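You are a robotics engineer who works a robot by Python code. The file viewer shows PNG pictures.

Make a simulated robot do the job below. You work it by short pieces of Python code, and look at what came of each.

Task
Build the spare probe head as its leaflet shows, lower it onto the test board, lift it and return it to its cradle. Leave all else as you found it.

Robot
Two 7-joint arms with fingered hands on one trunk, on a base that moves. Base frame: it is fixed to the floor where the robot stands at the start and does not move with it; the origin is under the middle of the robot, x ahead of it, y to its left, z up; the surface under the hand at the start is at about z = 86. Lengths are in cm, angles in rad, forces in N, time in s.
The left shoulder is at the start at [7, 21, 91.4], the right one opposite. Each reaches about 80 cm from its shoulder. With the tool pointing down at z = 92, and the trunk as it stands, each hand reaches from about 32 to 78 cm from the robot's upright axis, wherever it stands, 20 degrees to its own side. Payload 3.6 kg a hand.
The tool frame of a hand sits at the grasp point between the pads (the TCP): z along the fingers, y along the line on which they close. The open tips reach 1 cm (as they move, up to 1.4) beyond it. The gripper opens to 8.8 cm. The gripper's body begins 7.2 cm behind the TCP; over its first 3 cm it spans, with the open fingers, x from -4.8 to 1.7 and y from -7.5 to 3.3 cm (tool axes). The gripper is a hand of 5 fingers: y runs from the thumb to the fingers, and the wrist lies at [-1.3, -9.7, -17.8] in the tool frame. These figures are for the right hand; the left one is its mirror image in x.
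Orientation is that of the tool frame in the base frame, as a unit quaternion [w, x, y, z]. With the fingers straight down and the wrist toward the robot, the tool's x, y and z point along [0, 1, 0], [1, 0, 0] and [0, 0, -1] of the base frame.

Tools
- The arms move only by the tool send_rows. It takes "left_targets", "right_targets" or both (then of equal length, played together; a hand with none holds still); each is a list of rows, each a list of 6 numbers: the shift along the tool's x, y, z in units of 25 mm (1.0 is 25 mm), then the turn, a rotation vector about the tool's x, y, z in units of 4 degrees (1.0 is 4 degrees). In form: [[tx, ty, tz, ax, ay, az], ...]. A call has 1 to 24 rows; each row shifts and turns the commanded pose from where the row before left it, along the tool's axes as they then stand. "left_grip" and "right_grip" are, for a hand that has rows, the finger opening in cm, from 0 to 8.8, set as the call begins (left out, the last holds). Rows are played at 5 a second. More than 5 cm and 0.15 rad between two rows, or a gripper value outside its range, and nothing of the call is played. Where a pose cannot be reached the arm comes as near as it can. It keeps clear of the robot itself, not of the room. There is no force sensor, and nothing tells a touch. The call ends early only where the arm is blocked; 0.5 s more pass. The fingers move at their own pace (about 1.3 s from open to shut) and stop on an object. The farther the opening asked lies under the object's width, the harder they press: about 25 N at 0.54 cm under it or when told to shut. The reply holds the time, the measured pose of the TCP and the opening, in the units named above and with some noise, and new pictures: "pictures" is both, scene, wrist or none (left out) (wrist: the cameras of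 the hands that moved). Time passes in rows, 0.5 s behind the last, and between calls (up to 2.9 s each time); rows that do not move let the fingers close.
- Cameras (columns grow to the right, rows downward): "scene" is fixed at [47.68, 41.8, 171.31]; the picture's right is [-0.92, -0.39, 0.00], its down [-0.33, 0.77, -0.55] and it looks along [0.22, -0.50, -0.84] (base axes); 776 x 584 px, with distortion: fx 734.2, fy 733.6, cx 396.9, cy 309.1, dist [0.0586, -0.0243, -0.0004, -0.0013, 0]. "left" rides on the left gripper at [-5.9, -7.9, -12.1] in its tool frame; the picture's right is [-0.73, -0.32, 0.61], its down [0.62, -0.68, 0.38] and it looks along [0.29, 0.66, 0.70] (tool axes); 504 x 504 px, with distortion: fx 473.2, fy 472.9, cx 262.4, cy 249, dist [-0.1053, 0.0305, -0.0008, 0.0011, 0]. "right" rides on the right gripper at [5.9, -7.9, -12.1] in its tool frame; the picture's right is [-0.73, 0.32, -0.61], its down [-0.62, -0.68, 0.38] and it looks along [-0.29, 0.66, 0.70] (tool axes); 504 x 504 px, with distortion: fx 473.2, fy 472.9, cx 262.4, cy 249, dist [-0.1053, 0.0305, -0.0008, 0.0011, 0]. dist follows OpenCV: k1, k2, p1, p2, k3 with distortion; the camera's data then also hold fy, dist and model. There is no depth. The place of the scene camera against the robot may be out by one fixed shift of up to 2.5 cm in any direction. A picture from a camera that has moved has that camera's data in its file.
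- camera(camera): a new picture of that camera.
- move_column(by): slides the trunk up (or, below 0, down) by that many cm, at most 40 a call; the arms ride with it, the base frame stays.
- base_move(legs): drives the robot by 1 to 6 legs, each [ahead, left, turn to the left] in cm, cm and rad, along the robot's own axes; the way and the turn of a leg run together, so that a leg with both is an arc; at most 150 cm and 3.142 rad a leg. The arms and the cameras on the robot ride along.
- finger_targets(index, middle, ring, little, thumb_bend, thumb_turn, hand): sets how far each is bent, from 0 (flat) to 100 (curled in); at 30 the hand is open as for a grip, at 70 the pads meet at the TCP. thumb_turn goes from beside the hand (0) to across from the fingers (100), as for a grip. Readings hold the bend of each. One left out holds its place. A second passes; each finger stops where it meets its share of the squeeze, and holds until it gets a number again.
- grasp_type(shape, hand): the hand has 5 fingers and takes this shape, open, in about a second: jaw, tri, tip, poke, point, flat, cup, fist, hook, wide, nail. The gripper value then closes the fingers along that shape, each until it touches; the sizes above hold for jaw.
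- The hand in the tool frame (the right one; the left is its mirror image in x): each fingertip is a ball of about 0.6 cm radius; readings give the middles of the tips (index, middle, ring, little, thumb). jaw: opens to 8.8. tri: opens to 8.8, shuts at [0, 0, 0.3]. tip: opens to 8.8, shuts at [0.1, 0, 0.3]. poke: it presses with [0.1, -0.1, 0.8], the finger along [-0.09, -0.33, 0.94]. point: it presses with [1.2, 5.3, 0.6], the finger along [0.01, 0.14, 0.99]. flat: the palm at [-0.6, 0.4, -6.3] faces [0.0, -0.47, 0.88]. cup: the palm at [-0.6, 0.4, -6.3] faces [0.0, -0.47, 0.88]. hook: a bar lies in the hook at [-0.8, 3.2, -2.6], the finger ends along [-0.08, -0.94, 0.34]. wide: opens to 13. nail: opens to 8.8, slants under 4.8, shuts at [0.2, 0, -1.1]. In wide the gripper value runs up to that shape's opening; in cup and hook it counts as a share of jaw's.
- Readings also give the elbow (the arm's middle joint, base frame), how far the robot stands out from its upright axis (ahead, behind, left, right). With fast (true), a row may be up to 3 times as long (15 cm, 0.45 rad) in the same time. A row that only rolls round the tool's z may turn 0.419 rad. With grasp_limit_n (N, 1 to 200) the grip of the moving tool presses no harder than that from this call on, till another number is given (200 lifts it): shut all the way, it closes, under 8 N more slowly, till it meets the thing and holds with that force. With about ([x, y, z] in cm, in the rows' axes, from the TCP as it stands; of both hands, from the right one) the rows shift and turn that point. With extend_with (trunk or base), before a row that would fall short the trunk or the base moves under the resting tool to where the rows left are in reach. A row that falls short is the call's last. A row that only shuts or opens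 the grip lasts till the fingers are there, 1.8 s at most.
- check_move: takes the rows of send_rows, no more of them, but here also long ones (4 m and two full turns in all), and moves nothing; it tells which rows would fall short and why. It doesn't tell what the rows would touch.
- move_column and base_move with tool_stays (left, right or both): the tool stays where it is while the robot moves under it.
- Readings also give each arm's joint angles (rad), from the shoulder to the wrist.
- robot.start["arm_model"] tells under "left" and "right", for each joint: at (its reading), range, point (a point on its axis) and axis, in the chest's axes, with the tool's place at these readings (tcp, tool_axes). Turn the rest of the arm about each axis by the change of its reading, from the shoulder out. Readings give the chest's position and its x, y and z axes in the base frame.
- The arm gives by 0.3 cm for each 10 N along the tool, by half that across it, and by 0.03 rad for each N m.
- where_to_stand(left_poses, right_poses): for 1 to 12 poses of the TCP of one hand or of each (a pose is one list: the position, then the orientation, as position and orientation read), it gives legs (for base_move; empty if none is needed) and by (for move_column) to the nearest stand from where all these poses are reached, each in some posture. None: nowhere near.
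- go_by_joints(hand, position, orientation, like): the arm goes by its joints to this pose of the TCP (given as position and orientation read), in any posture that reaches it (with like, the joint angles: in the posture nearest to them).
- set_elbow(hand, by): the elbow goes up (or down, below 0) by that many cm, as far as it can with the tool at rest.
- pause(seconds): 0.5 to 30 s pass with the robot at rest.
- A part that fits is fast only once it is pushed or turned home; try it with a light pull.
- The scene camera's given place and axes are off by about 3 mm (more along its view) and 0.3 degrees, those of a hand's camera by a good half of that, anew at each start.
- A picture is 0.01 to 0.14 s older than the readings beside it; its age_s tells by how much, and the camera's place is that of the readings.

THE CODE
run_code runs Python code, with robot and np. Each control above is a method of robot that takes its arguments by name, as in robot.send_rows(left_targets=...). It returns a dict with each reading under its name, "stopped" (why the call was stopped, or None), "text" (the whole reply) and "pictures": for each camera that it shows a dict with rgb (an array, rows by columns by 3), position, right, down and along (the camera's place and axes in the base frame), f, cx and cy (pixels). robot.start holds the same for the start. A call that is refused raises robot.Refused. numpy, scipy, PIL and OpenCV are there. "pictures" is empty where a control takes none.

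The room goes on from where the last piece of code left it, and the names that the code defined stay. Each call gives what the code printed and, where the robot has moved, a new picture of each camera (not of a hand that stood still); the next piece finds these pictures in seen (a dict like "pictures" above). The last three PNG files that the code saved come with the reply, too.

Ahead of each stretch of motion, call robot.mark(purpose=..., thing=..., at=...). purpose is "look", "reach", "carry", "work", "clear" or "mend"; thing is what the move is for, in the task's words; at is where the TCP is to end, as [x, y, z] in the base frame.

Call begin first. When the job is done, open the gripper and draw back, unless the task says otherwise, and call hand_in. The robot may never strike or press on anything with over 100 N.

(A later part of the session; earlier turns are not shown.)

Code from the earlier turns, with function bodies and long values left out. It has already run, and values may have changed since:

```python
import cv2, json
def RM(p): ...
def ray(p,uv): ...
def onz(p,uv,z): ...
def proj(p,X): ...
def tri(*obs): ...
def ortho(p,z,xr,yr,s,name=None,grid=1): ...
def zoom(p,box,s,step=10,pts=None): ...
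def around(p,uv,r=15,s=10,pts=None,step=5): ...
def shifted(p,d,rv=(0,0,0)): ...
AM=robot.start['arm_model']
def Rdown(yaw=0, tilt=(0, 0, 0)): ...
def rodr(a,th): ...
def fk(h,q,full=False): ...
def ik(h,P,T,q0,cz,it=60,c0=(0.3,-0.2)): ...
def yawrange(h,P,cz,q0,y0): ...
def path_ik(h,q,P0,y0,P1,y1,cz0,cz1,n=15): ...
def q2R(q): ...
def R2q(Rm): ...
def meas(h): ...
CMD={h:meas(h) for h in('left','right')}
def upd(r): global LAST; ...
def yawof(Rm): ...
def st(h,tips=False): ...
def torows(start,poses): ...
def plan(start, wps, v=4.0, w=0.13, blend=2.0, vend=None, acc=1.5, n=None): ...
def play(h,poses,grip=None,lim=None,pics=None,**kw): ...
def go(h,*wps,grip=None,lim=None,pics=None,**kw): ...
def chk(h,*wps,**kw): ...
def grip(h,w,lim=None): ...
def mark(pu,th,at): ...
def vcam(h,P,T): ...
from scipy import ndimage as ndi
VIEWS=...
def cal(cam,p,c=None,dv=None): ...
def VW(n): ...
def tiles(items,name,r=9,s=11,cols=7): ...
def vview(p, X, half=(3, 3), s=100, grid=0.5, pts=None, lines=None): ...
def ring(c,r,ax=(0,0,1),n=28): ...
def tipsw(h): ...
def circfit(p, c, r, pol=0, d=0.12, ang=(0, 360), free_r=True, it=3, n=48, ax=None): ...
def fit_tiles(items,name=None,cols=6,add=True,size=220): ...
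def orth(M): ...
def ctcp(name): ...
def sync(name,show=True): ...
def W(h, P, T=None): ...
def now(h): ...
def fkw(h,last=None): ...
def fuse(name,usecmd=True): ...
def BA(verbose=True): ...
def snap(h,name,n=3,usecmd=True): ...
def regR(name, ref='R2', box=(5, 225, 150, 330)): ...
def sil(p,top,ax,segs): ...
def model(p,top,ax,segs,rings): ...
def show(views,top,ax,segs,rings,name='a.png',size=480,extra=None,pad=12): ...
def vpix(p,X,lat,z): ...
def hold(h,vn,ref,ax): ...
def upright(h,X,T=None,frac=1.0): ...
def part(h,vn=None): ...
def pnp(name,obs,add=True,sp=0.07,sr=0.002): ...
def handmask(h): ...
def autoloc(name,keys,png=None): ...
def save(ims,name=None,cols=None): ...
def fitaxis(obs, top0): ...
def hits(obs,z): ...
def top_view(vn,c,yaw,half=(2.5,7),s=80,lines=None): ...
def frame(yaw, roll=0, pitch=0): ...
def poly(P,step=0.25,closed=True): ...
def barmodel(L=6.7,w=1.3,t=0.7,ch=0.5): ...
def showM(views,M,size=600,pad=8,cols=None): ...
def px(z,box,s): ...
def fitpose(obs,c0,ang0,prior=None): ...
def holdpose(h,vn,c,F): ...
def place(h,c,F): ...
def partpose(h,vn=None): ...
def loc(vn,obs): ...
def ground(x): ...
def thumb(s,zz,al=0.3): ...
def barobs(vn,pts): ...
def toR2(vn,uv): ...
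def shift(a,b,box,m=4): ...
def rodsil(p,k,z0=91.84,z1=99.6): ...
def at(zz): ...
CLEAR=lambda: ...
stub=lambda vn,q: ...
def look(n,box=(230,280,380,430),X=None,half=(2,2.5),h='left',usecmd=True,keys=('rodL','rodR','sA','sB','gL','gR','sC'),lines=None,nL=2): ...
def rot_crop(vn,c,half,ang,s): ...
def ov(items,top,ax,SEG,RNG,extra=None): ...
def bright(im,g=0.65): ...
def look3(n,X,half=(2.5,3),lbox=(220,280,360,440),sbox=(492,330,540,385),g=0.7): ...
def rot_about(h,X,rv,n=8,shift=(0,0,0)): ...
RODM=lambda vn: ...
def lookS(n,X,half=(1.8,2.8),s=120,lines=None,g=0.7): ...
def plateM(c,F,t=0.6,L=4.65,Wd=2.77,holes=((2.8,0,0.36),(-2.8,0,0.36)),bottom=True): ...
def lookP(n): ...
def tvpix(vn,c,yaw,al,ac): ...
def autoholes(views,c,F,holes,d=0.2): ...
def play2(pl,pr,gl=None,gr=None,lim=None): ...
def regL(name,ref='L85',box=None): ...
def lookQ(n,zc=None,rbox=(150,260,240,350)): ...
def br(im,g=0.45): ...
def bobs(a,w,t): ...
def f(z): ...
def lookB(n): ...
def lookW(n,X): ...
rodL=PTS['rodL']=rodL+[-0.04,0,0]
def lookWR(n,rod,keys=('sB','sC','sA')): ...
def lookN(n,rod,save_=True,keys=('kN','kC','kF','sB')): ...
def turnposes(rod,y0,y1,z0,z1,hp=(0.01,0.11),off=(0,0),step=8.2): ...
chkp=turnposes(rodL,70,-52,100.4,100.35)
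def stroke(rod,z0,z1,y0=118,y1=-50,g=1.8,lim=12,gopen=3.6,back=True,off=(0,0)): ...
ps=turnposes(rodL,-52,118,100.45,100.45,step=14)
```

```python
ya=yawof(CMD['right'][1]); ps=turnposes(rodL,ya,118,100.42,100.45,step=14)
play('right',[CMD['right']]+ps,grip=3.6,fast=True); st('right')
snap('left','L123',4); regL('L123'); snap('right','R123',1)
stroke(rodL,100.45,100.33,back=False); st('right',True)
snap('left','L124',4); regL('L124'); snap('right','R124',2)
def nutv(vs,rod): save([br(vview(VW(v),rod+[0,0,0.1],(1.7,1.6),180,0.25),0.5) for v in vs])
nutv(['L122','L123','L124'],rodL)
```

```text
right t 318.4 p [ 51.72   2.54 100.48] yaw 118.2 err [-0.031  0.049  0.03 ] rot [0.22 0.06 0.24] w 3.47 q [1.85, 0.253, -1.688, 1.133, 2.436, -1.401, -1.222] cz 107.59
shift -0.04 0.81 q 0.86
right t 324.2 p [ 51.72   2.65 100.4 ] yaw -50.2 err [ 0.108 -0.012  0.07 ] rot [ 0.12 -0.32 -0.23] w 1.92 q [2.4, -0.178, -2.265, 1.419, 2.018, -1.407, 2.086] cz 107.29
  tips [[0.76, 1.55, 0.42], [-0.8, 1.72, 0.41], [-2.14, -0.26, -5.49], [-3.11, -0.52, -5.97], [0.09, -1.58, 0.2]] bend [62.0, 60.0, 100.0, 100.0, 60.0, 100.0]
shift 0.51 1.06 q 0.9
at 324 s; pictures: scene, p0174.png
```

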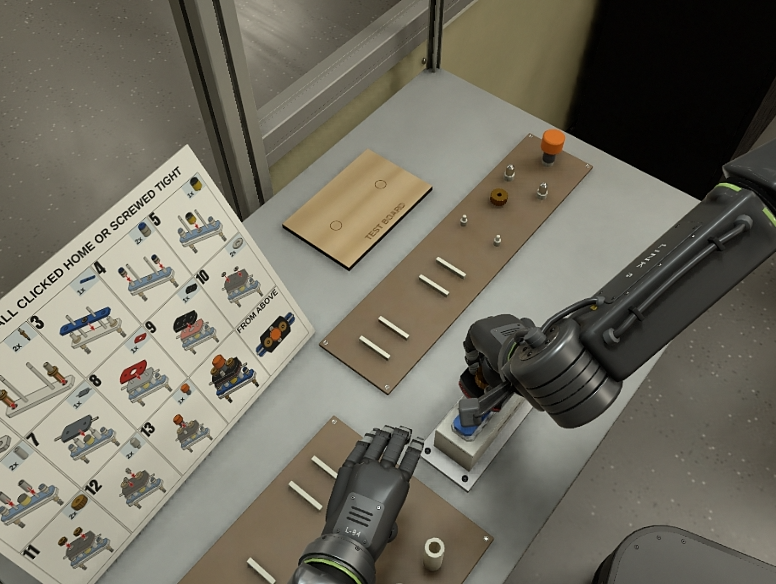

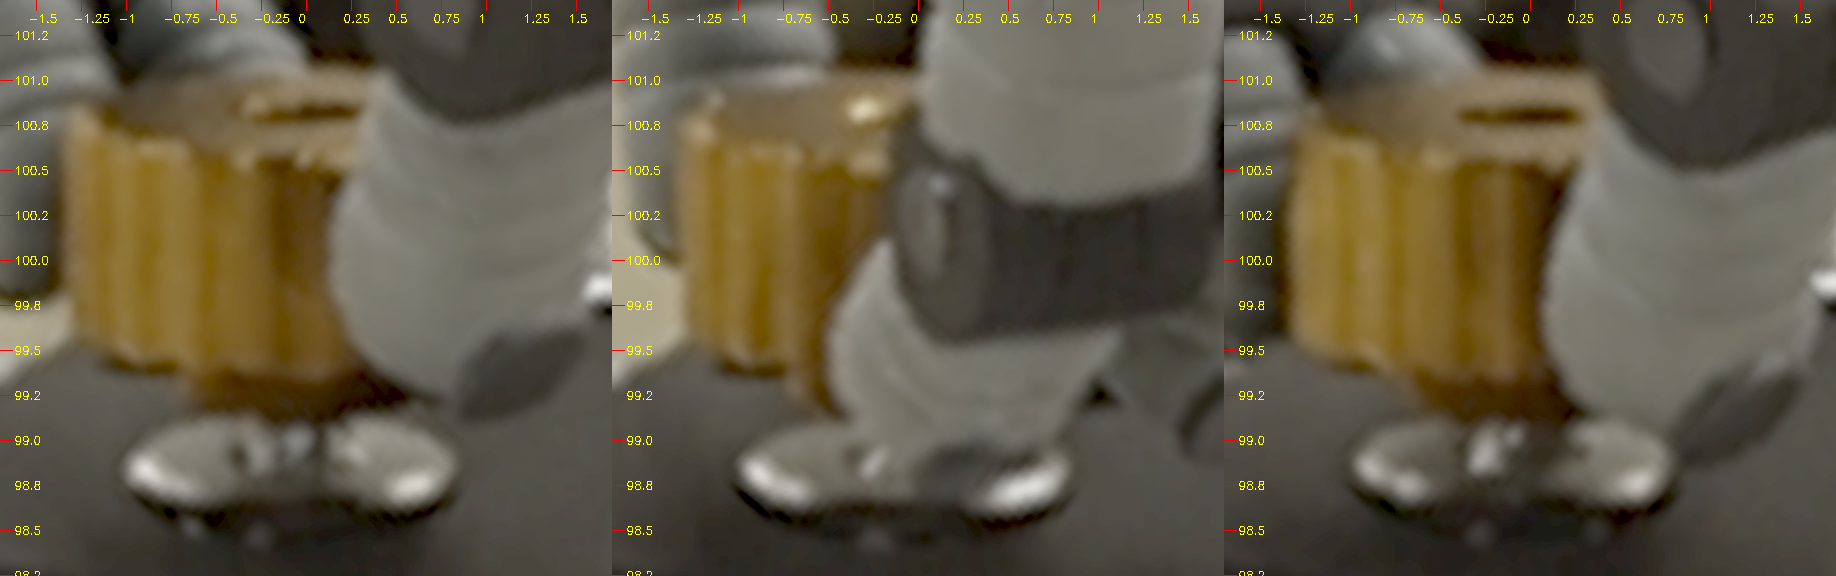

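```python
def vimg(v,X,lat,zs,s=100):
    p=VW(v); X=np.array(X,float); d=X-p['position']; d[2]=0; d/=np.linalg.norm(d); e=np.array([d[1],-d[0],0])
    a=np.arange(lat[0],lat[1],1/s); b=np.arange(zs[0],zs[1],1/s); B,A=np.meshgrid(b,a,indexing='ij')
    Q=np.c_[X[0]+A.ravel()*e[0],X[1]+A.ravel()*e[1],B.ravel()]; uv=proj(p,Q).astype(np.float32)
    return cv2.remap(p['rgb'].astype(np.float32),uv[:,0].reshape(A.shape),uv[:,1].reshape(A.shape),cv2.INTER_CUBIC),a,b
def edgez(v,X,lat,zs,ch,sign):
    im,a,b=vimg(v,X,lat,zs); pr=(im@np.array(ch,float)).mean(1); g=sign*np.gradient(ndi.gaussian_filter1d(pr,2)); w=np.maximum(g-0.5*g.max(),0); return float((w*b).sum()/w.sum())
def nuth(v,rod=None):
    rod=rodL if rod is None else rod
    lo=edgez(v,rod,(-1.1,-0.8),(98.95 if 1 else 0,99.9),(1,0,-1),1)
    ref=edgez(v,rodL,(0.3,1.6),(97.75,98.45),(1,1,1),1)
    return round(lo,3),round(ref,3),round(lo-ref,3)
for v in('L122','L123','L124'): print(v,nuth(v))
save([br(zoom(VW(v),(185,270,315,400),5,10),0.55) for v in('R122','R123','R124')])
```

```text
L122 (99.457, 98.041, 1.416)
L123 (99.441, 98.025, 1.416)
L124 (99.437, 98.052, 1.386)
at 324 s; pictures: p0175.png
```

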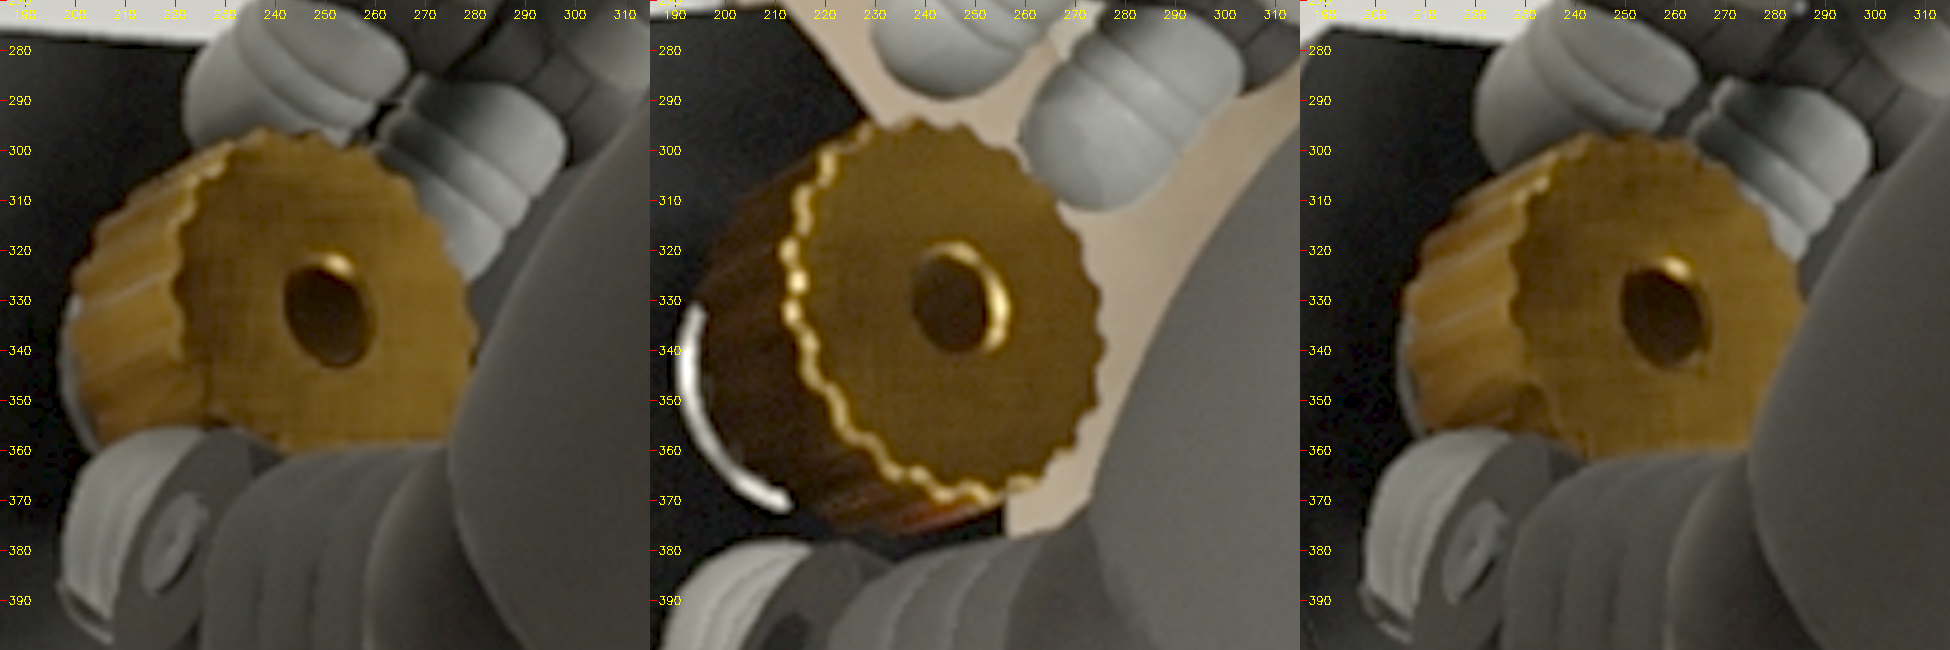

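```python
def polar(v,c0,h='right'):
    p=VW(v); P,T=ctcp(v); c,r=circfit(p,c0,0.35,d=0.25); c,r=circfit(p,c,0.35,d=0.1)
    th=np.radians(np.arange(0,360,0.5)); rr=np.linspace(0.95,1.4,46); yaw=np.radians(yawof(T))
    Q=c+np.stack([np.cos(th+yaw)[None]*rr[:,None],np.sin(th+yaw)[None]*rr[:,None],0*rr[:,None]*th[None]],-1)
    uv=proj(p,Q.reshape(-1,3)).astype(np.float32).reshape(46,-1,2)
    im=cv2.remap(p['rgb'],uv[...,0],uv[...,1],cv2.INTER_CUBIC); im=cv2.resize(br(im,0.55),None,fx=2.5,fy=2.5)
    cv2.putText(im,v+' yaw %.1f'%np.degrees(yaw),(700,14),0,0.5,(0,255,0),1)
    for a in range(0,360,18): cv2.line(im,(a*5,0),(a*5,20),(255,0,0),1)
    return im
save([polar(v,np.r_[rodL[:2],z]) for v,z in(('R119',101.4),('R120',100.87),('R121',100.85),('R122',100.82),('R123',100.82),('R124',100.8))],cols=1)
```

```text
at 324 s; pictures: p0176.png
```

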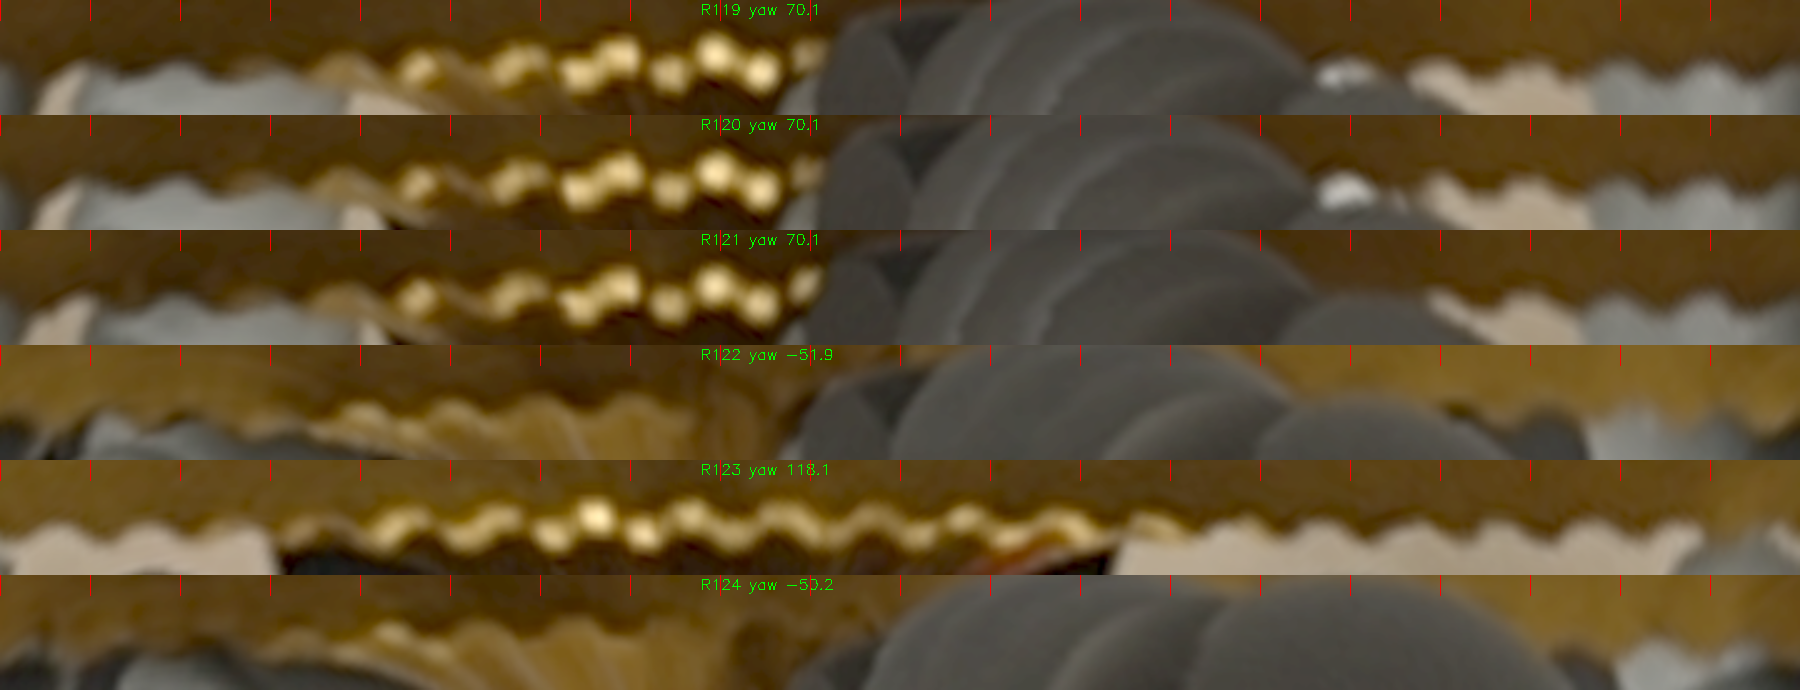

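```python
ya=yawof(CMD['right'][1]); ps=turnposes(rodL,ya,118,100.45,100.5,step=14)
play('right',[CMD['right']]+ps,grip=3.6,fast=True)
ys=[118,70,10,-50]; n=125
for i in range(3):
    ps=turnposes(rodL,ys[i],ys[i+1],100.5-0.04*i,100.46-0.04*i,step=8.4)
    if i==0:
        grip('right',1.6,20); snap('right',f'R{n}',2); snap('left',f'L{n}',3); regL(f'L{n}'); n+=1
    play('right',ps); st('right')
    snap('right',f'R{n}',2); snap('left',f'L{n}',3); regL(f'L{n}'); print(nuth(f'L{n}')); n+=1
save([polar(f'R{k}',np.r_[rodL[:2],100.78]) for k in range(125,129)],cols=1)
nutv(['L126','L127','L128'],rodL)
```

```text
shift -0.05 0.65 q 0.84
right t 331.7 p [ 51.66   2.55 100.37] yaw 70.3 err [-0.002  0.073 -0.09 ] rot [-0.19  0.27  0.3 ] w 1.9 q [2.11, 0.41, -1.965, 1.597, 2.215, -0.787, -0.251] cz 107.37
shift 0.29 0.88 q 0.9
(99.542, 98.017, 1.525)
right t 334.1 p [ 51.62   2.49 100.25] yaw 10.2 err [ 0.036 -0.065 -0.17 ] rot [ 0.01 -0.16  0.23] w 1.93 q [2.423, 0.171, -2.217, 1.791, 1.674, -0.831, 1.372] cz 107.49
shift 0.28 1.33 q 0.92
(99.425, 98.028, 1.398)
right t 336.5 p [ 51.61   2.61 100.32] yaw -49.9 err [-0.002 -0.052 -0.06 ] rot [-0.22 -0.08  0.13] w 1.92 q [2.396, -0.173, -2.262, 1.428, 2.012, -1.408, 2.086] cz 107.46
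shift -0.28 1.59 q 0.9
(99.371, 98.117, 1.255)
at 336 s; pictures: scene, p0177.png, p0178.png
```

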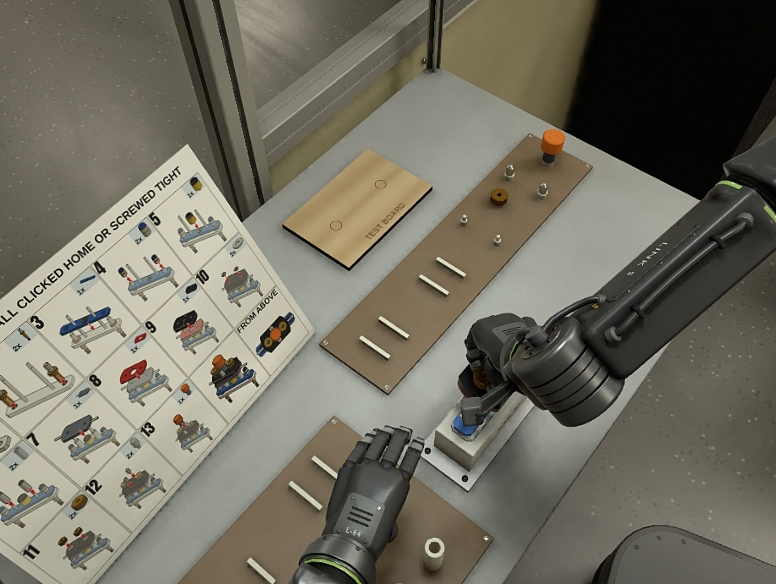

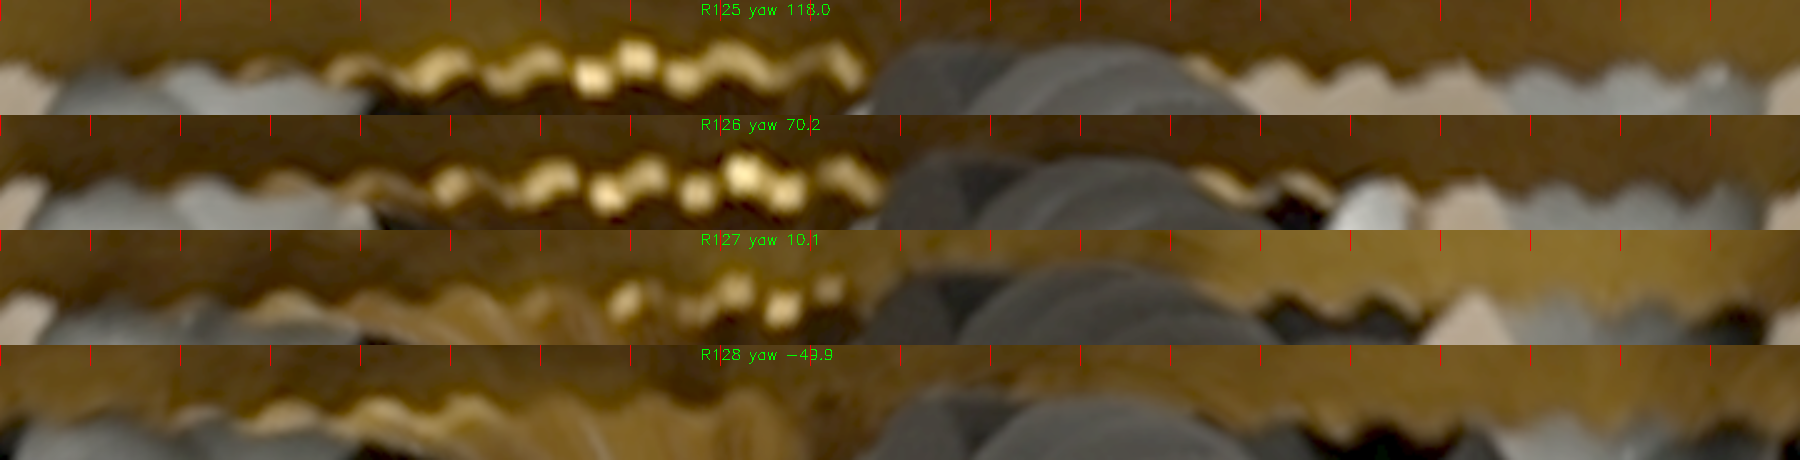

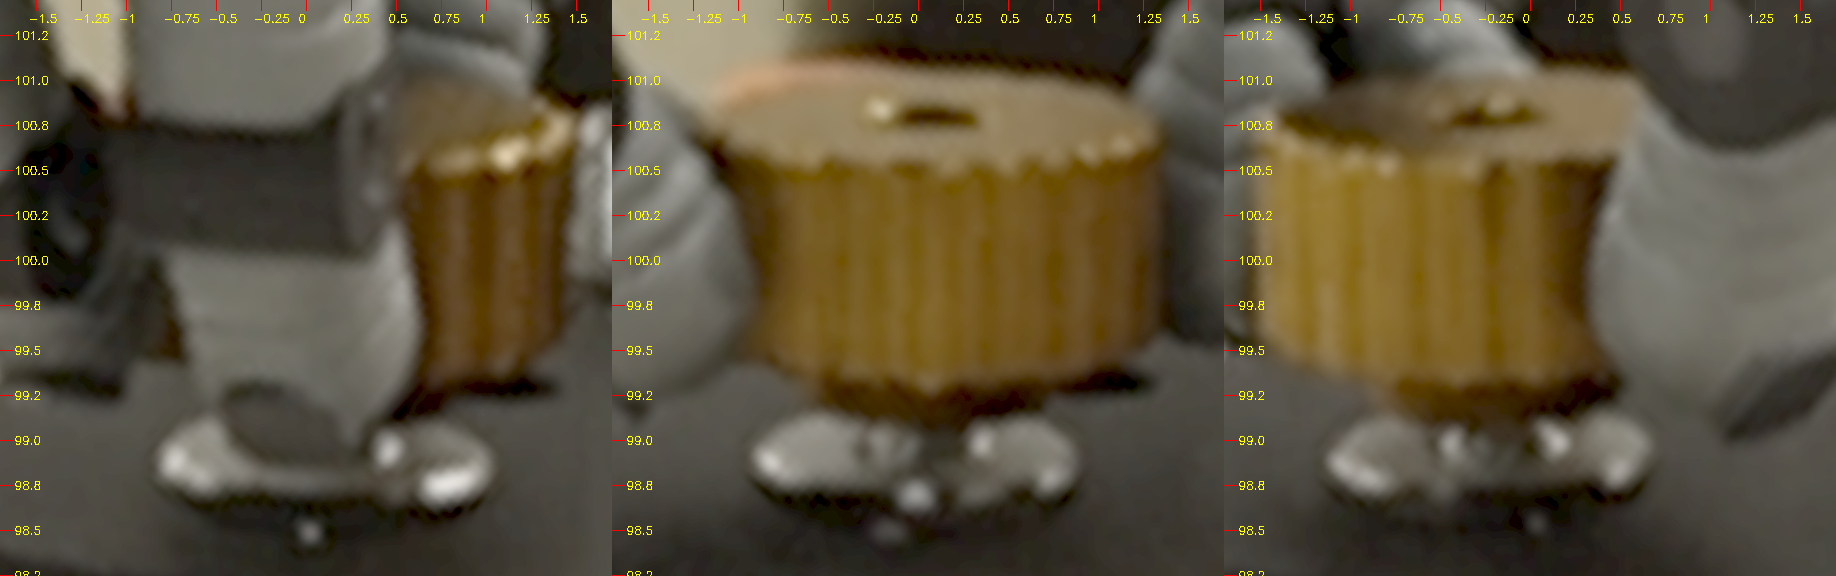

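```python
for v in('R120','R122','R123','R124','R125','R126','R127','R128'):
    p=VW(v); c,r=circfit(p,np.r_[rodL[:2],100.8],0.35,d=0.3); c,r=circfit(p,c,0.35,d=0.1); P,T=ctcp(v); cm,Tc=VIEWS[v][1]['cmd']
    print(v,'yaw %.0f'%yawof(T),'nut-rod',(c-rodL)[:2].round(2),'in hand',(T.T@(c-P)).round(2),'tcp-cmd',(P-cm).round(2),'tips',VIEWS[v][1]['last']['right_fingertips'][0:2],VIEWS[v][1]['last']['right_fingertips'][4])
```

```text
R120 yaw 70 nut-rod [-0.    0.01] in hand [-0.08  0.16 -0.04] tcp-cmd [-0.01 -0.02  0.14] tips [[0.76, 1.54, 0.32], [-0.67, 1.62, 0.3]] [-0.02, -1.57, 0.19]
R122 yaw -52 nut-rod [0.04 0.  ] in hand [-0.05  0.14 -0.25] tcp-cmd [0.06 0.07 0.2 ] tips [[0.76, 1.54, 0.32], [-0.68, 1.57, 0.28]] [0.07, -1.57, 0.21]
R123 yaw 118 nut-rod [-0.15 -0.07] in hand [ 0.19  0.05 -0.32] tcp-cmd [-0.01  0.07  0.03] tips [[0.73, 2.35, 0.3], [-0.69, 2.33, 0.32]] [-0.02, -2.43, 0.34]
R124 yaw -50 nut-rod [-0.04 -0.1 ] in hand [-0.16  0.16 -0.47] tcp-cmd [0.06 0.05 0.  ] tips [[0.76, 1.55, 0.42], [-0.8, 1.72, 0.41]] [0.09, -1.58, 0.2]
R125 yaw 118 nut-rod [-0.24 -0.02] in hand [ 0.24  0.16 -0.38] tcp-cmd [-0.01  0.04 -0.08] tips [[0.79, 1.57, 0.32], [-0.78, 1.34, 0.23]] [0.02, -1.56, 0.23]
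R126 yaw 70 nut-rod [-0.26  0.07] in hand [ 0.28  0.03 -0.42] tcp-cmd [ 0.02  0.05 -0.08] tips [[0.65, 1.52, 0.3], [-0.79, 1.28, 0.2]] [-0.03, -1.68, 0.21]
R127 yaw 10 nut-rod [-0.14  0.13] in hand [ 0.2   0.04 -0.47] tcp-cmd [-0.03 -0.05 -0.09] tips [[0.65, 1.52, 0.3], [-0.79, 1.28, 0.2]] [-0.09, -1.63, 0.17]
R128 yaw -50 nut-rod [-0.    0.03] in hand [ 0.04  0.06 -0.48] tcp-cmd [ 0.01 -0.03 -0.06] tips [[0.71, 1.59, 0.29], [-0.67, 1.37, 0.21]] [-0.02, -1.49, 0.16]
at 336 s; pictures: none, as the robot has not moved
```

```python
def yawrange2(h,P,cz,q0,y0,tilt):
    q,ok=ik(h,P,Rdown(y0,tilt),q0,cz,200)
    if not ok: return None
    out=[]; qs=[]
    for s in(-1,1):
        qq=q.copy(); y=y0; last=q
        while abs(y-y0)<300:
            qq,ok=ik(h,P,Rdown(y+5*s,tilt),qq,cz,30)
            if not ok: break
            y+=5*s; last=qq.copy()
        out.append(y); qs.append(np.round(last,2))
    return out,qs
q0=[2.423,0.171,-2.217,1.791,1.674,-0.831,1.372]
print(AM['right']['point'][6],AM['right']['axis'][6]); P,T,pts,axs=fk('right',np.array(q0),True); print(T.T@axs[6],T.T@(pts[6]-P))
for cz in(107.4,117,127):
    for tx in(0,8,14): print(cz,tx,yawrange2('right',np.r_[rodL[:2],100.4],cz,q0,10,(tx,0,0)))
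print(Rdown(0,(10,0,0))@np.array([0,1.8,0]),Rdown(0,(10,0,0))@np.array([-1.3,-9.7,-17.8]))
```

```text
[32.07, -37.26, 30.98] [0.6041, -0.0019, -0.7969]
[0.    0.602 0.799] [ -1.268  -6.38  -13.387]
107.4 0 ([-65, 125], [array([ 2.48, -0.39, -2.53,  1.26,  2.41, -1.4 ,  2.08]), array([ 2.01,  0.14, -2.05,  1.04,  2.81, -1.4 , -1.51])])
107.4 8 ([-70, 125], [array([ 2.45, -0.33, -2.52,  1.24,  2.49, -1.4 ,  2.1 ]), array([ 2.02,  0.13, -1.99,  1.07,  2.63, -1.4 , -1.41])])
107.4 14 ([-75, 130], [array([ 2.43, -0.27, -2.5 ,  1.23,  2.53, -1.4 ,  2.15]), array([ 2.11,  0.05, -2.13,  1.07,  2.71, -1.4 , -1.52])])
117 0 ([-70, 135], [array([ 2.21, -0.36, -2.45,  1.27,  2.18, -1.4 ,  2.36]), array([ 1.8 ,  0.11, -2.  ,  1.  ,  2.65, -1.4 , -1.69])])
117 8 ([-85, 145], [array([ 2.2 , -0.34, -2.51,  1.2 ,  2.4 , -1.4 ,  2.45]), array([ 1.91,  0.01, -2.19,  1.01,  2.72, -1.4 , -1.85])])
117 14 ([-100, 160], [array([ 2.19, -0.29, -2.51,  1.18,  2.51, -1.4 ,  2.63]), array([ 2.02, -0.1 , -2.37,  1.02,  2.82, -1.4 , -2.13])])
127 0 ([-75, 145], [array([ 1.92, -0.37, -2.47,  1.17,  2.02, -1.4 ,  2.54]), array([ 1.66, -0.04, -2.25,  0.81,  2.78, -1.4 , -2.02])])
127 8 ([-95, 160], [array([ 1.9 , -0.33, -2.49,  1.08,  2.25, -1.4 ,  2.69]), array([ 1.73, -0.12, -2.34,  0.85,  2.72, -1.4 , -2.19])])
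127 14 ([-120, 195], [array([ 1.89, -0.28, -2.5 ,  1.04,  2.43, -1.39,  2.99]), array([ 1.84, -0.26, -2.54,  0.92,  2.73, -1.4 , -2.72])])
[ 1.773  0.    -0.313] [-6.462 -1.3   19.214]
at 336 s; pictures: none, as the robot has not moved
```

```python
def turnposes(rod,y0,y1,z0,z1,hp=(0.01,0.11),off=(0,0),step=8.2):
    n=int(np.ceil(abs(y1-y0)/step))+1; w=np.ones(n); w[0]=w[-1]=0.5; u=np.cumsum(w)/w.sum(); ps=[]
    for t in u:
        y=y0+(y1-y0)*t; T=Rdown(y); o=np.array([0.15,0.04])*np.clip((y-60)/58,0,1)+off
        ps.append((np.r_[rod[:2],z0+(z1-z0)*t]-T@np.r_[hp,0]-np.r_[o,0],T))
    return ps
NN=[129]; z=100.45; vs=[]
for i in range(3):
    ok=stroke(rodL,z,z-0.05,g=1.75,lim=12); z-=0.05; st('right')
    n=NN[0]; NN[0]+=1; snap('left',f'L{n}',4); regL(f'L{n}'); snap('right',f'R{n}',1); print(nuth(f'L{n}')); vs.append(f'L{n}')
    if not ok: break
nutv(vs,rodL)
```

```text
right t 347.0 p [ 51.7    2.72 100.27] yaw -50.1 err [ 0.088  0.058 -0.13 ] rot [-0.07 -0.15 -0.12] w 2.05 q [2.396, -0.176, -2.265, 1.422, 2.016, -1.41, 2.087] cz 107.44
shift 0.25 1.24 q 0.92
(99.337, 98.052, 1.284)
right t 357.0 p [ 51.82   2.79 100.39] yaw -50.1 err [0.208 0.128 0.04 ] rot [ 0.    0.   -0.12] w 1.99 q [2.4, -0.18, -2.271, 1.414, 2.025, -1.407, 2.077] cz 107.49
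shift 0.02 0.94 q 0.92
(99.292, 98.12, 1.172)
right t 367.0 p [ 51.79   2.74 100.36] yaw -50.0 err [0.178 0.078 0.06 ] rot [ 0.23 -0.28 -0.01] w 2.14 q [2.402, -0.178, -2.271, 1.419, 2.023, -1.403, 2.08] cz 107.36
shift -0.19 1.62 q 0.91
(99.248, 98.113, 1.136)
at 367 s; pictures: scene, p0179.png
```

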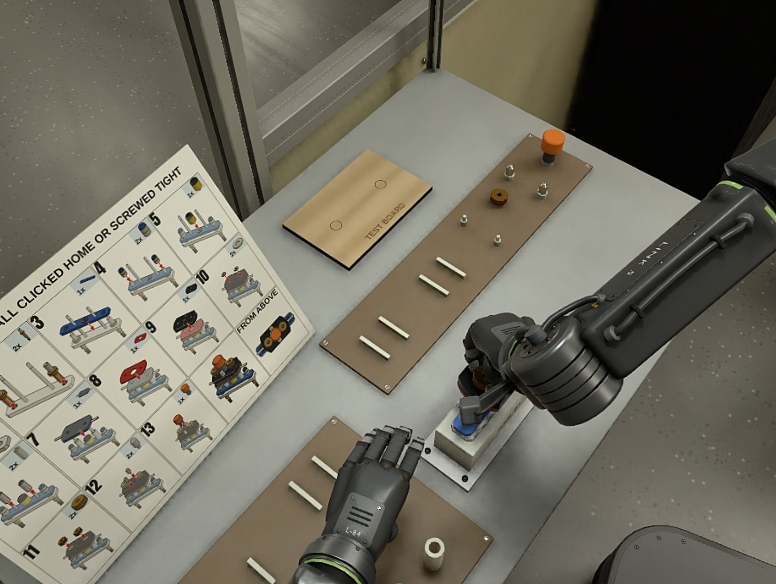

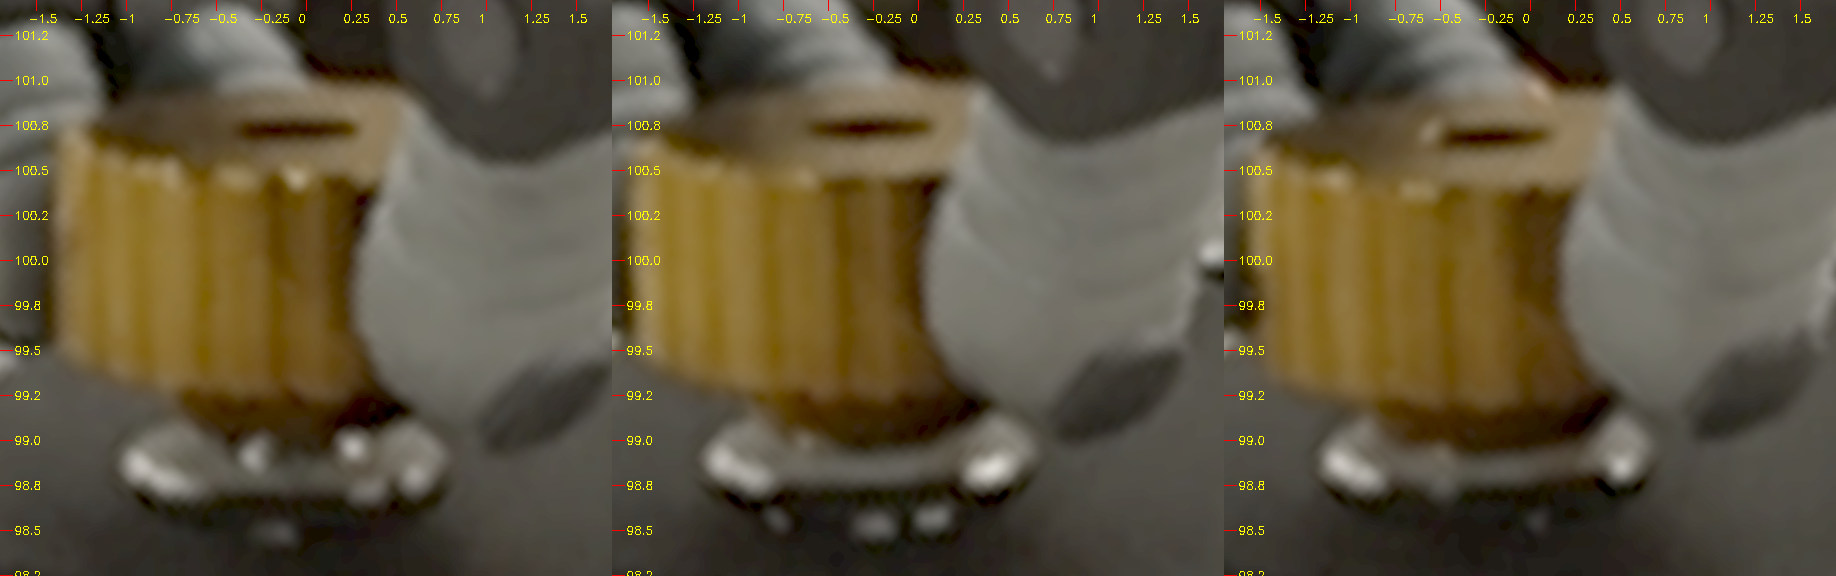

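```python
def turnposes(rod,y0,y1,z0,z1,hp=(0.01,0.11),off=(0,0),step=8.2,press=0):
    n=int(np.ceil(abs(y1-y0)/step))+1; w=np.ones(n); w[0]=w[-1]=0.5; u=np.cumsum(w)/w.sum(); ps=[]
    for i,t in enumerate(u):
        y=y0+(y1-y0)*t; T=Rdown(y); o=np.array([0.15,0.04])*np.clip((y-60)/58,0,1)+np.array([0.15,0.07])*np.clip((0-y)/50,0,1)+off
        ps.append((np.r_[rod[:2],z0+(z1-z0)*t-press*min(1,(i+1)/3)]-T@np.r_[hp,0]-np.r_[o,0],T))
    return ps
def stroke(rod,z0,z1,y0=118,y1=-50,g=1.75,lim=12,gopen=3.6,back=True,off=(0,0),press=0.12):
    if back:
        ya=yawof(CMD['right'][1]); ps=turnposes(rod,ya,y0,z0,z0,step=14,off=off)
        r=play('right',[CMD['right']]+ps,grip=gopen,fast=True)
        if r.get('stopped'): return False
        n=NN[0]; snap('right',f'Ro{n}',1)
    ps=turnposes(rod,y0,y1,z0,z1,step=8.4,off=off,press=press)
    r=play('right',[CMD['right']]*2+ps,grip=g,lim=lim)
    return not r.get('stopped')
def strokes(k,rod,z,dz=0.047,**kw):
    vs=[]
    for i in range(k):
        ok=stroke(rod,z,z-dz,**kw); z-=dz; st('right')
        n=NN[0]; NN[0]+=1; snap('left',f'L{n}',4); regL(f'L{n}'); snap('right',f'R{n}',1); vs.append(f'L{n}')
        if not ok: break
    nutv(vs,rod); return z
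z=strokes(3,rodL,100.38)
print([nuth(f'L{k}') for k in range(NN[0]-3,NN[0])])
save([polar(f'{a}{k}',np.r_[rodL[:2],100.55]) for k in range(NN[0]-3,NN[0]) for a in('Ro','R')],cols=1)
```

```text
right t 377.0 p [ 51.61   2.64 100.47] yaw -50.0 err [0.148 0.048 0.257] rot [ 0.08 -0.22 -0.01] w 2.04 q [2.403, -0.171, -2.264, 1.429, 2.016, -1.405, 2.086] cz 107.4
shift 0.38 1.37 q 0.91
right t 387.2 p [ 51.7    2.65 100.43] yaw -50.0 err [0.238 0.058 0.264] rot [ 0.08 -0.22 -0.01] w 2.07 q [2.398, -0.173, -2.264, 1.422, 2.016, -1.408, 2.084] cz 107.43
shift -0.2 1.57 q 0.9
right t 397.4 p [ 51.65   2.69 100.48] yaw -50.0 err [0.188 0.098 0.361] rot [-0.03 -0.25 -0.01] w 2.08 q [2.405, -0.176, -2.269, 1.426, 2.023, -1.405, 2.084] cz 107.48
shift 0.23 1.22 q 0.92
[(99.208, 98.063, 1.146), (99.153, 98.046, 1.107), (99.11, 98.02, 1.09)]
at 397 s; pictures: scene, p0180.png, p0181.png
```

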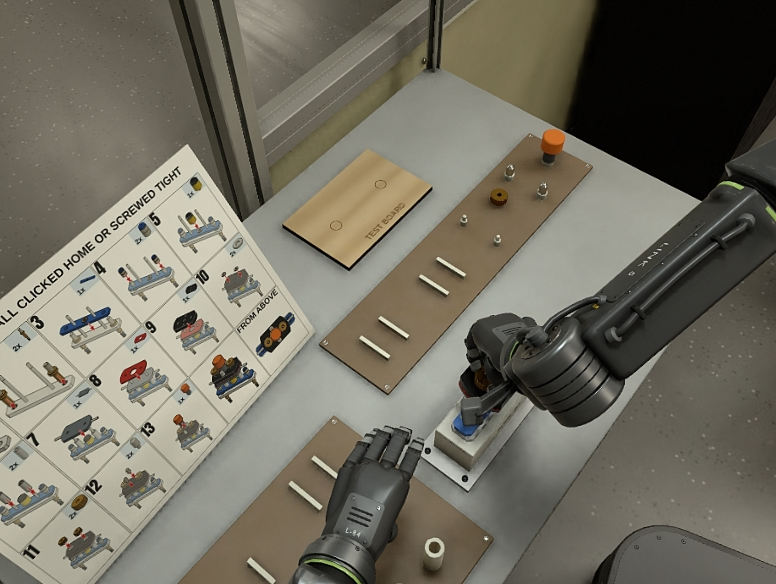

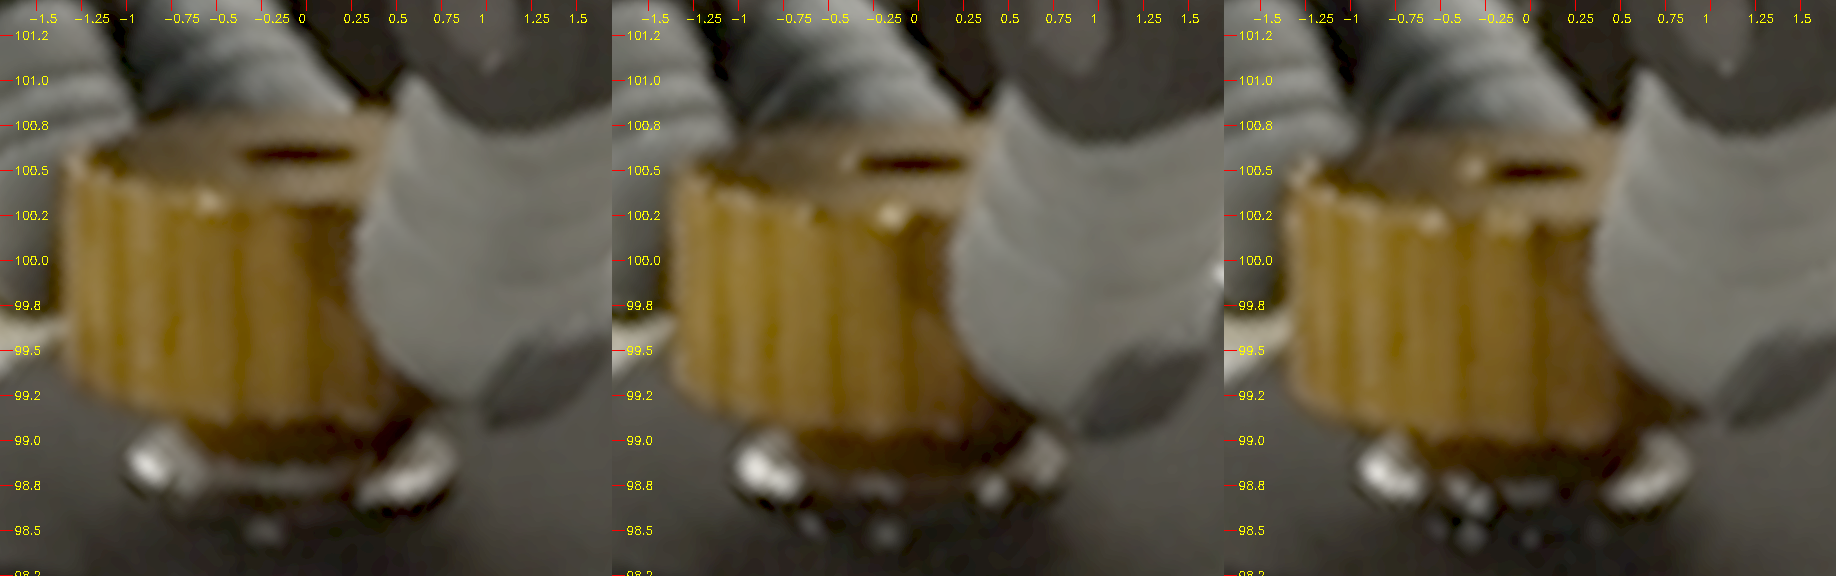

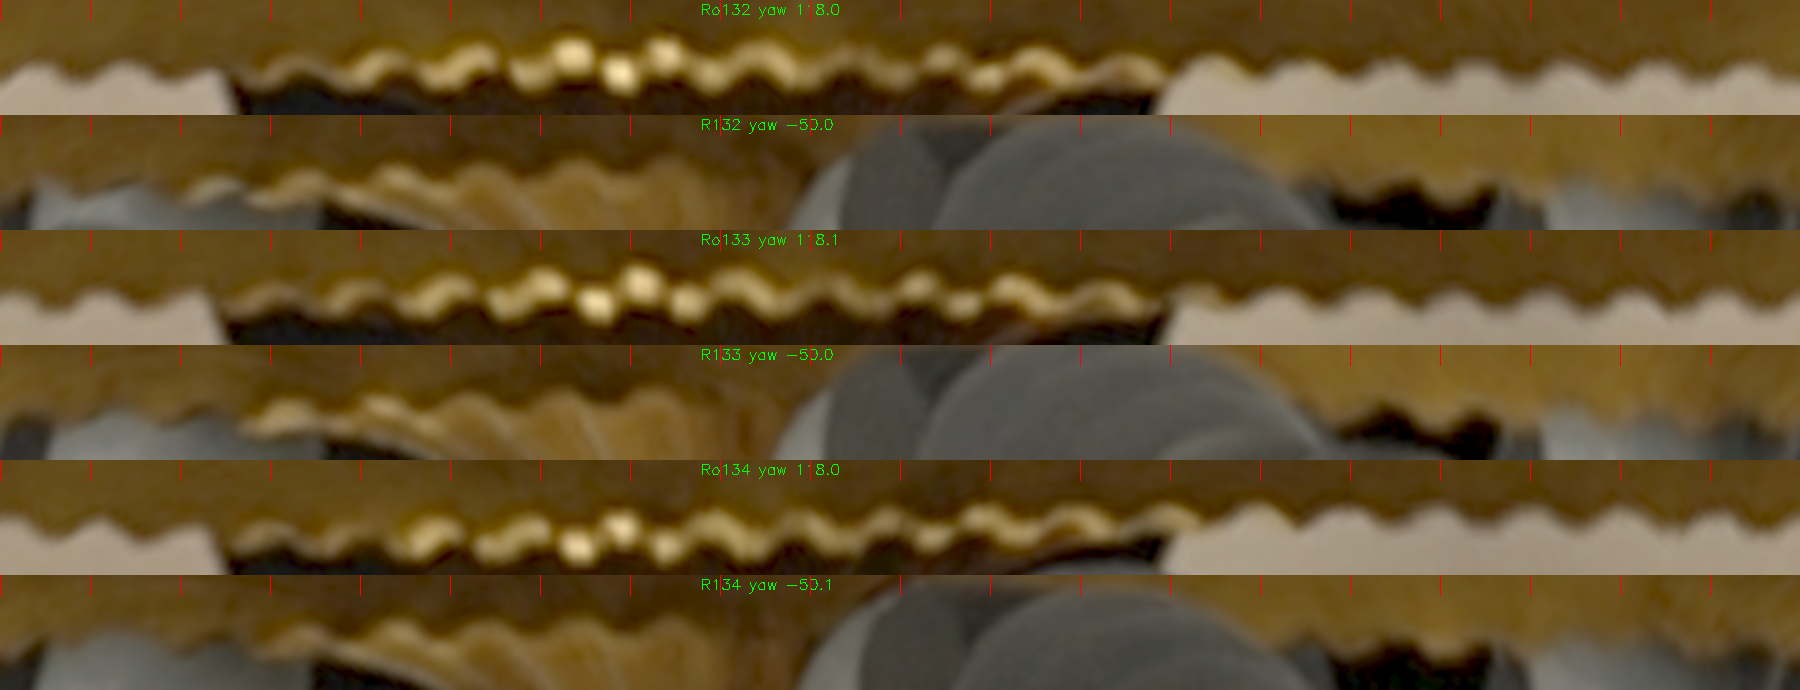

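```python
def phase(v,z):
    p=VW(v); P,T=ctcp(v); c0=P+T@np.array([0,0.1,0]); c0[2]=z; c,r=circfit(p,c0,0.35,d=0.3); c,r=circfit(p,c,0.35,d=0.1)
    yaw=np.radians(yawof(T)); th=np.radians(np.r_[np.arange(-62,100,0.5)]); rr=np.linspace(1.08,1.26,7)
    Q=c+np.stack([np.cos(th+yaw)[None]*rr[:,None],np.sin(th+yaw)[None]*rr[:,None],0*rr[:,None]*th[None]],-1)
    uv=proj(p,Q.reshape(-1,3)).astype(np.float32).reshape(len(rr),-1,2); im=cv2.remap(p['rgb'].astype(np.float32),uv[...,0],uv[...,1],cv2.INTER_CUBIC)
    s=((im[...,0]-im[...,2])/(im.sum(-1)+20)).mean(0); k=th<np.radians(52); s=s[k]-ndi.uniform_filter1d(s[k],36); a=-(s*np.exp(20j*th[k])).sum()
    ph=np.degrees(np.angle(a))/20%18; return round(ph,1),round((ph+np.degrees(yaw))%18,1),round(abs(a),2)
for k in(132,133,134): print(phase(f'Ro{k}',100.55),phase(f'R{k}',100.55))
def segstroke(rod,z,ys,g=1.6,lim=20,zt=100.45,press=0.2,back=True):
    if back:
        ya=yawof(CMD['right'][1]); play('right',[CMD['right']]+turnposes(rod,ya,ys[0],z,z,step=14),grip=3.6,fast=True)
    vs=[]
    for i in range(len(ys)-1):
        if i==0:
            if back: n=NN[0]; snap('right',f'Ro{n}',2); print('open',ys[0],phase(f'Ro{n}',zt))
            play('right',[CMD['right']]*(2 if back else 0)+turnposes(rod,ys[0],ys[1],z,z,step=8.4,press=press),grip=g,lim=lim)
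        else: play('right',turnposes(rod,ys[i],ys[i+1],z-press,z-press,step=8.4))
        n=NN[0]; NN[0]+=1; snap('right',f'R{n}',2); snap('left',f'L{n}',3); regL(f'L{n}'); st('right'); print(n,ys[i+1],phase(f'R{n}',zt)); vs.append(f'L{n}')
    nutv(vs,rod)
segstroke(rodL,100.22,[118,55,10,-35])
```

```text
(np.float64(7.1), np.float64(17.1), np.float64(5.31)) (np.float64(9.2), np.float64(13.3), np.float64(3.79))
(np.float64(2.3), np.float64(12.4), np.float64(5.89)) (np.float64(6.3), np.float64(10.3), np.float64(3.66))
(np.float64(17.2), np.float64(9.2), np.float64(5.97)) (np.float64(8.0), np.float64(11.9), np.float64(2.3))
open 118 (np.float64(2.9), np.float64(12.8), np.float64(5.95))
shift 0.19 1.7 q 0.9
right t 405.2 p [ 51.71   2.58 100.46] yaw 55.3 err [0.074 0.092 0.44 ] rot [0.1  0.33 0.31] w 1.87 q [2.262, 0.361, -2.129, 1.691, 2.119, -0.635, 0.138] cz 107.3
135 55 (np.float64(4.5), np.float64(5.6), np.float64(1.18))
shift 0.08 1.71 q 0.92
right t 407.1 p [ 51.61   2.6  100.38] yaw 10.3 err [0.026 0.045 0.36 ] rot [-0.18  0.15  0.3 ] w 1.9 q [2.424, 0.164, -2.218, 1.782, 1.684, -0.831, 1.361] cz 107.33
136 10 (np.float64(11.5), np.float64(3.6), np.float64(3.56))
shift 0.08 0.06 q 0.87
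right t 409.1 p [ 51.91   2.96 100.51] yaw -35.1 err [0.42 0.37 0.49] rot [ 0.21 -0.15 -0.08] w 1.28 q [2.314, -0.021, -2.101, 1.546, 1.761, -1.398, 1.981] cz 107.53
137 -35 (np.float64(17.2), np.float64(0.1), np.float64(0.38))
at 409 s; pictures: scene, right, p0182.png
```

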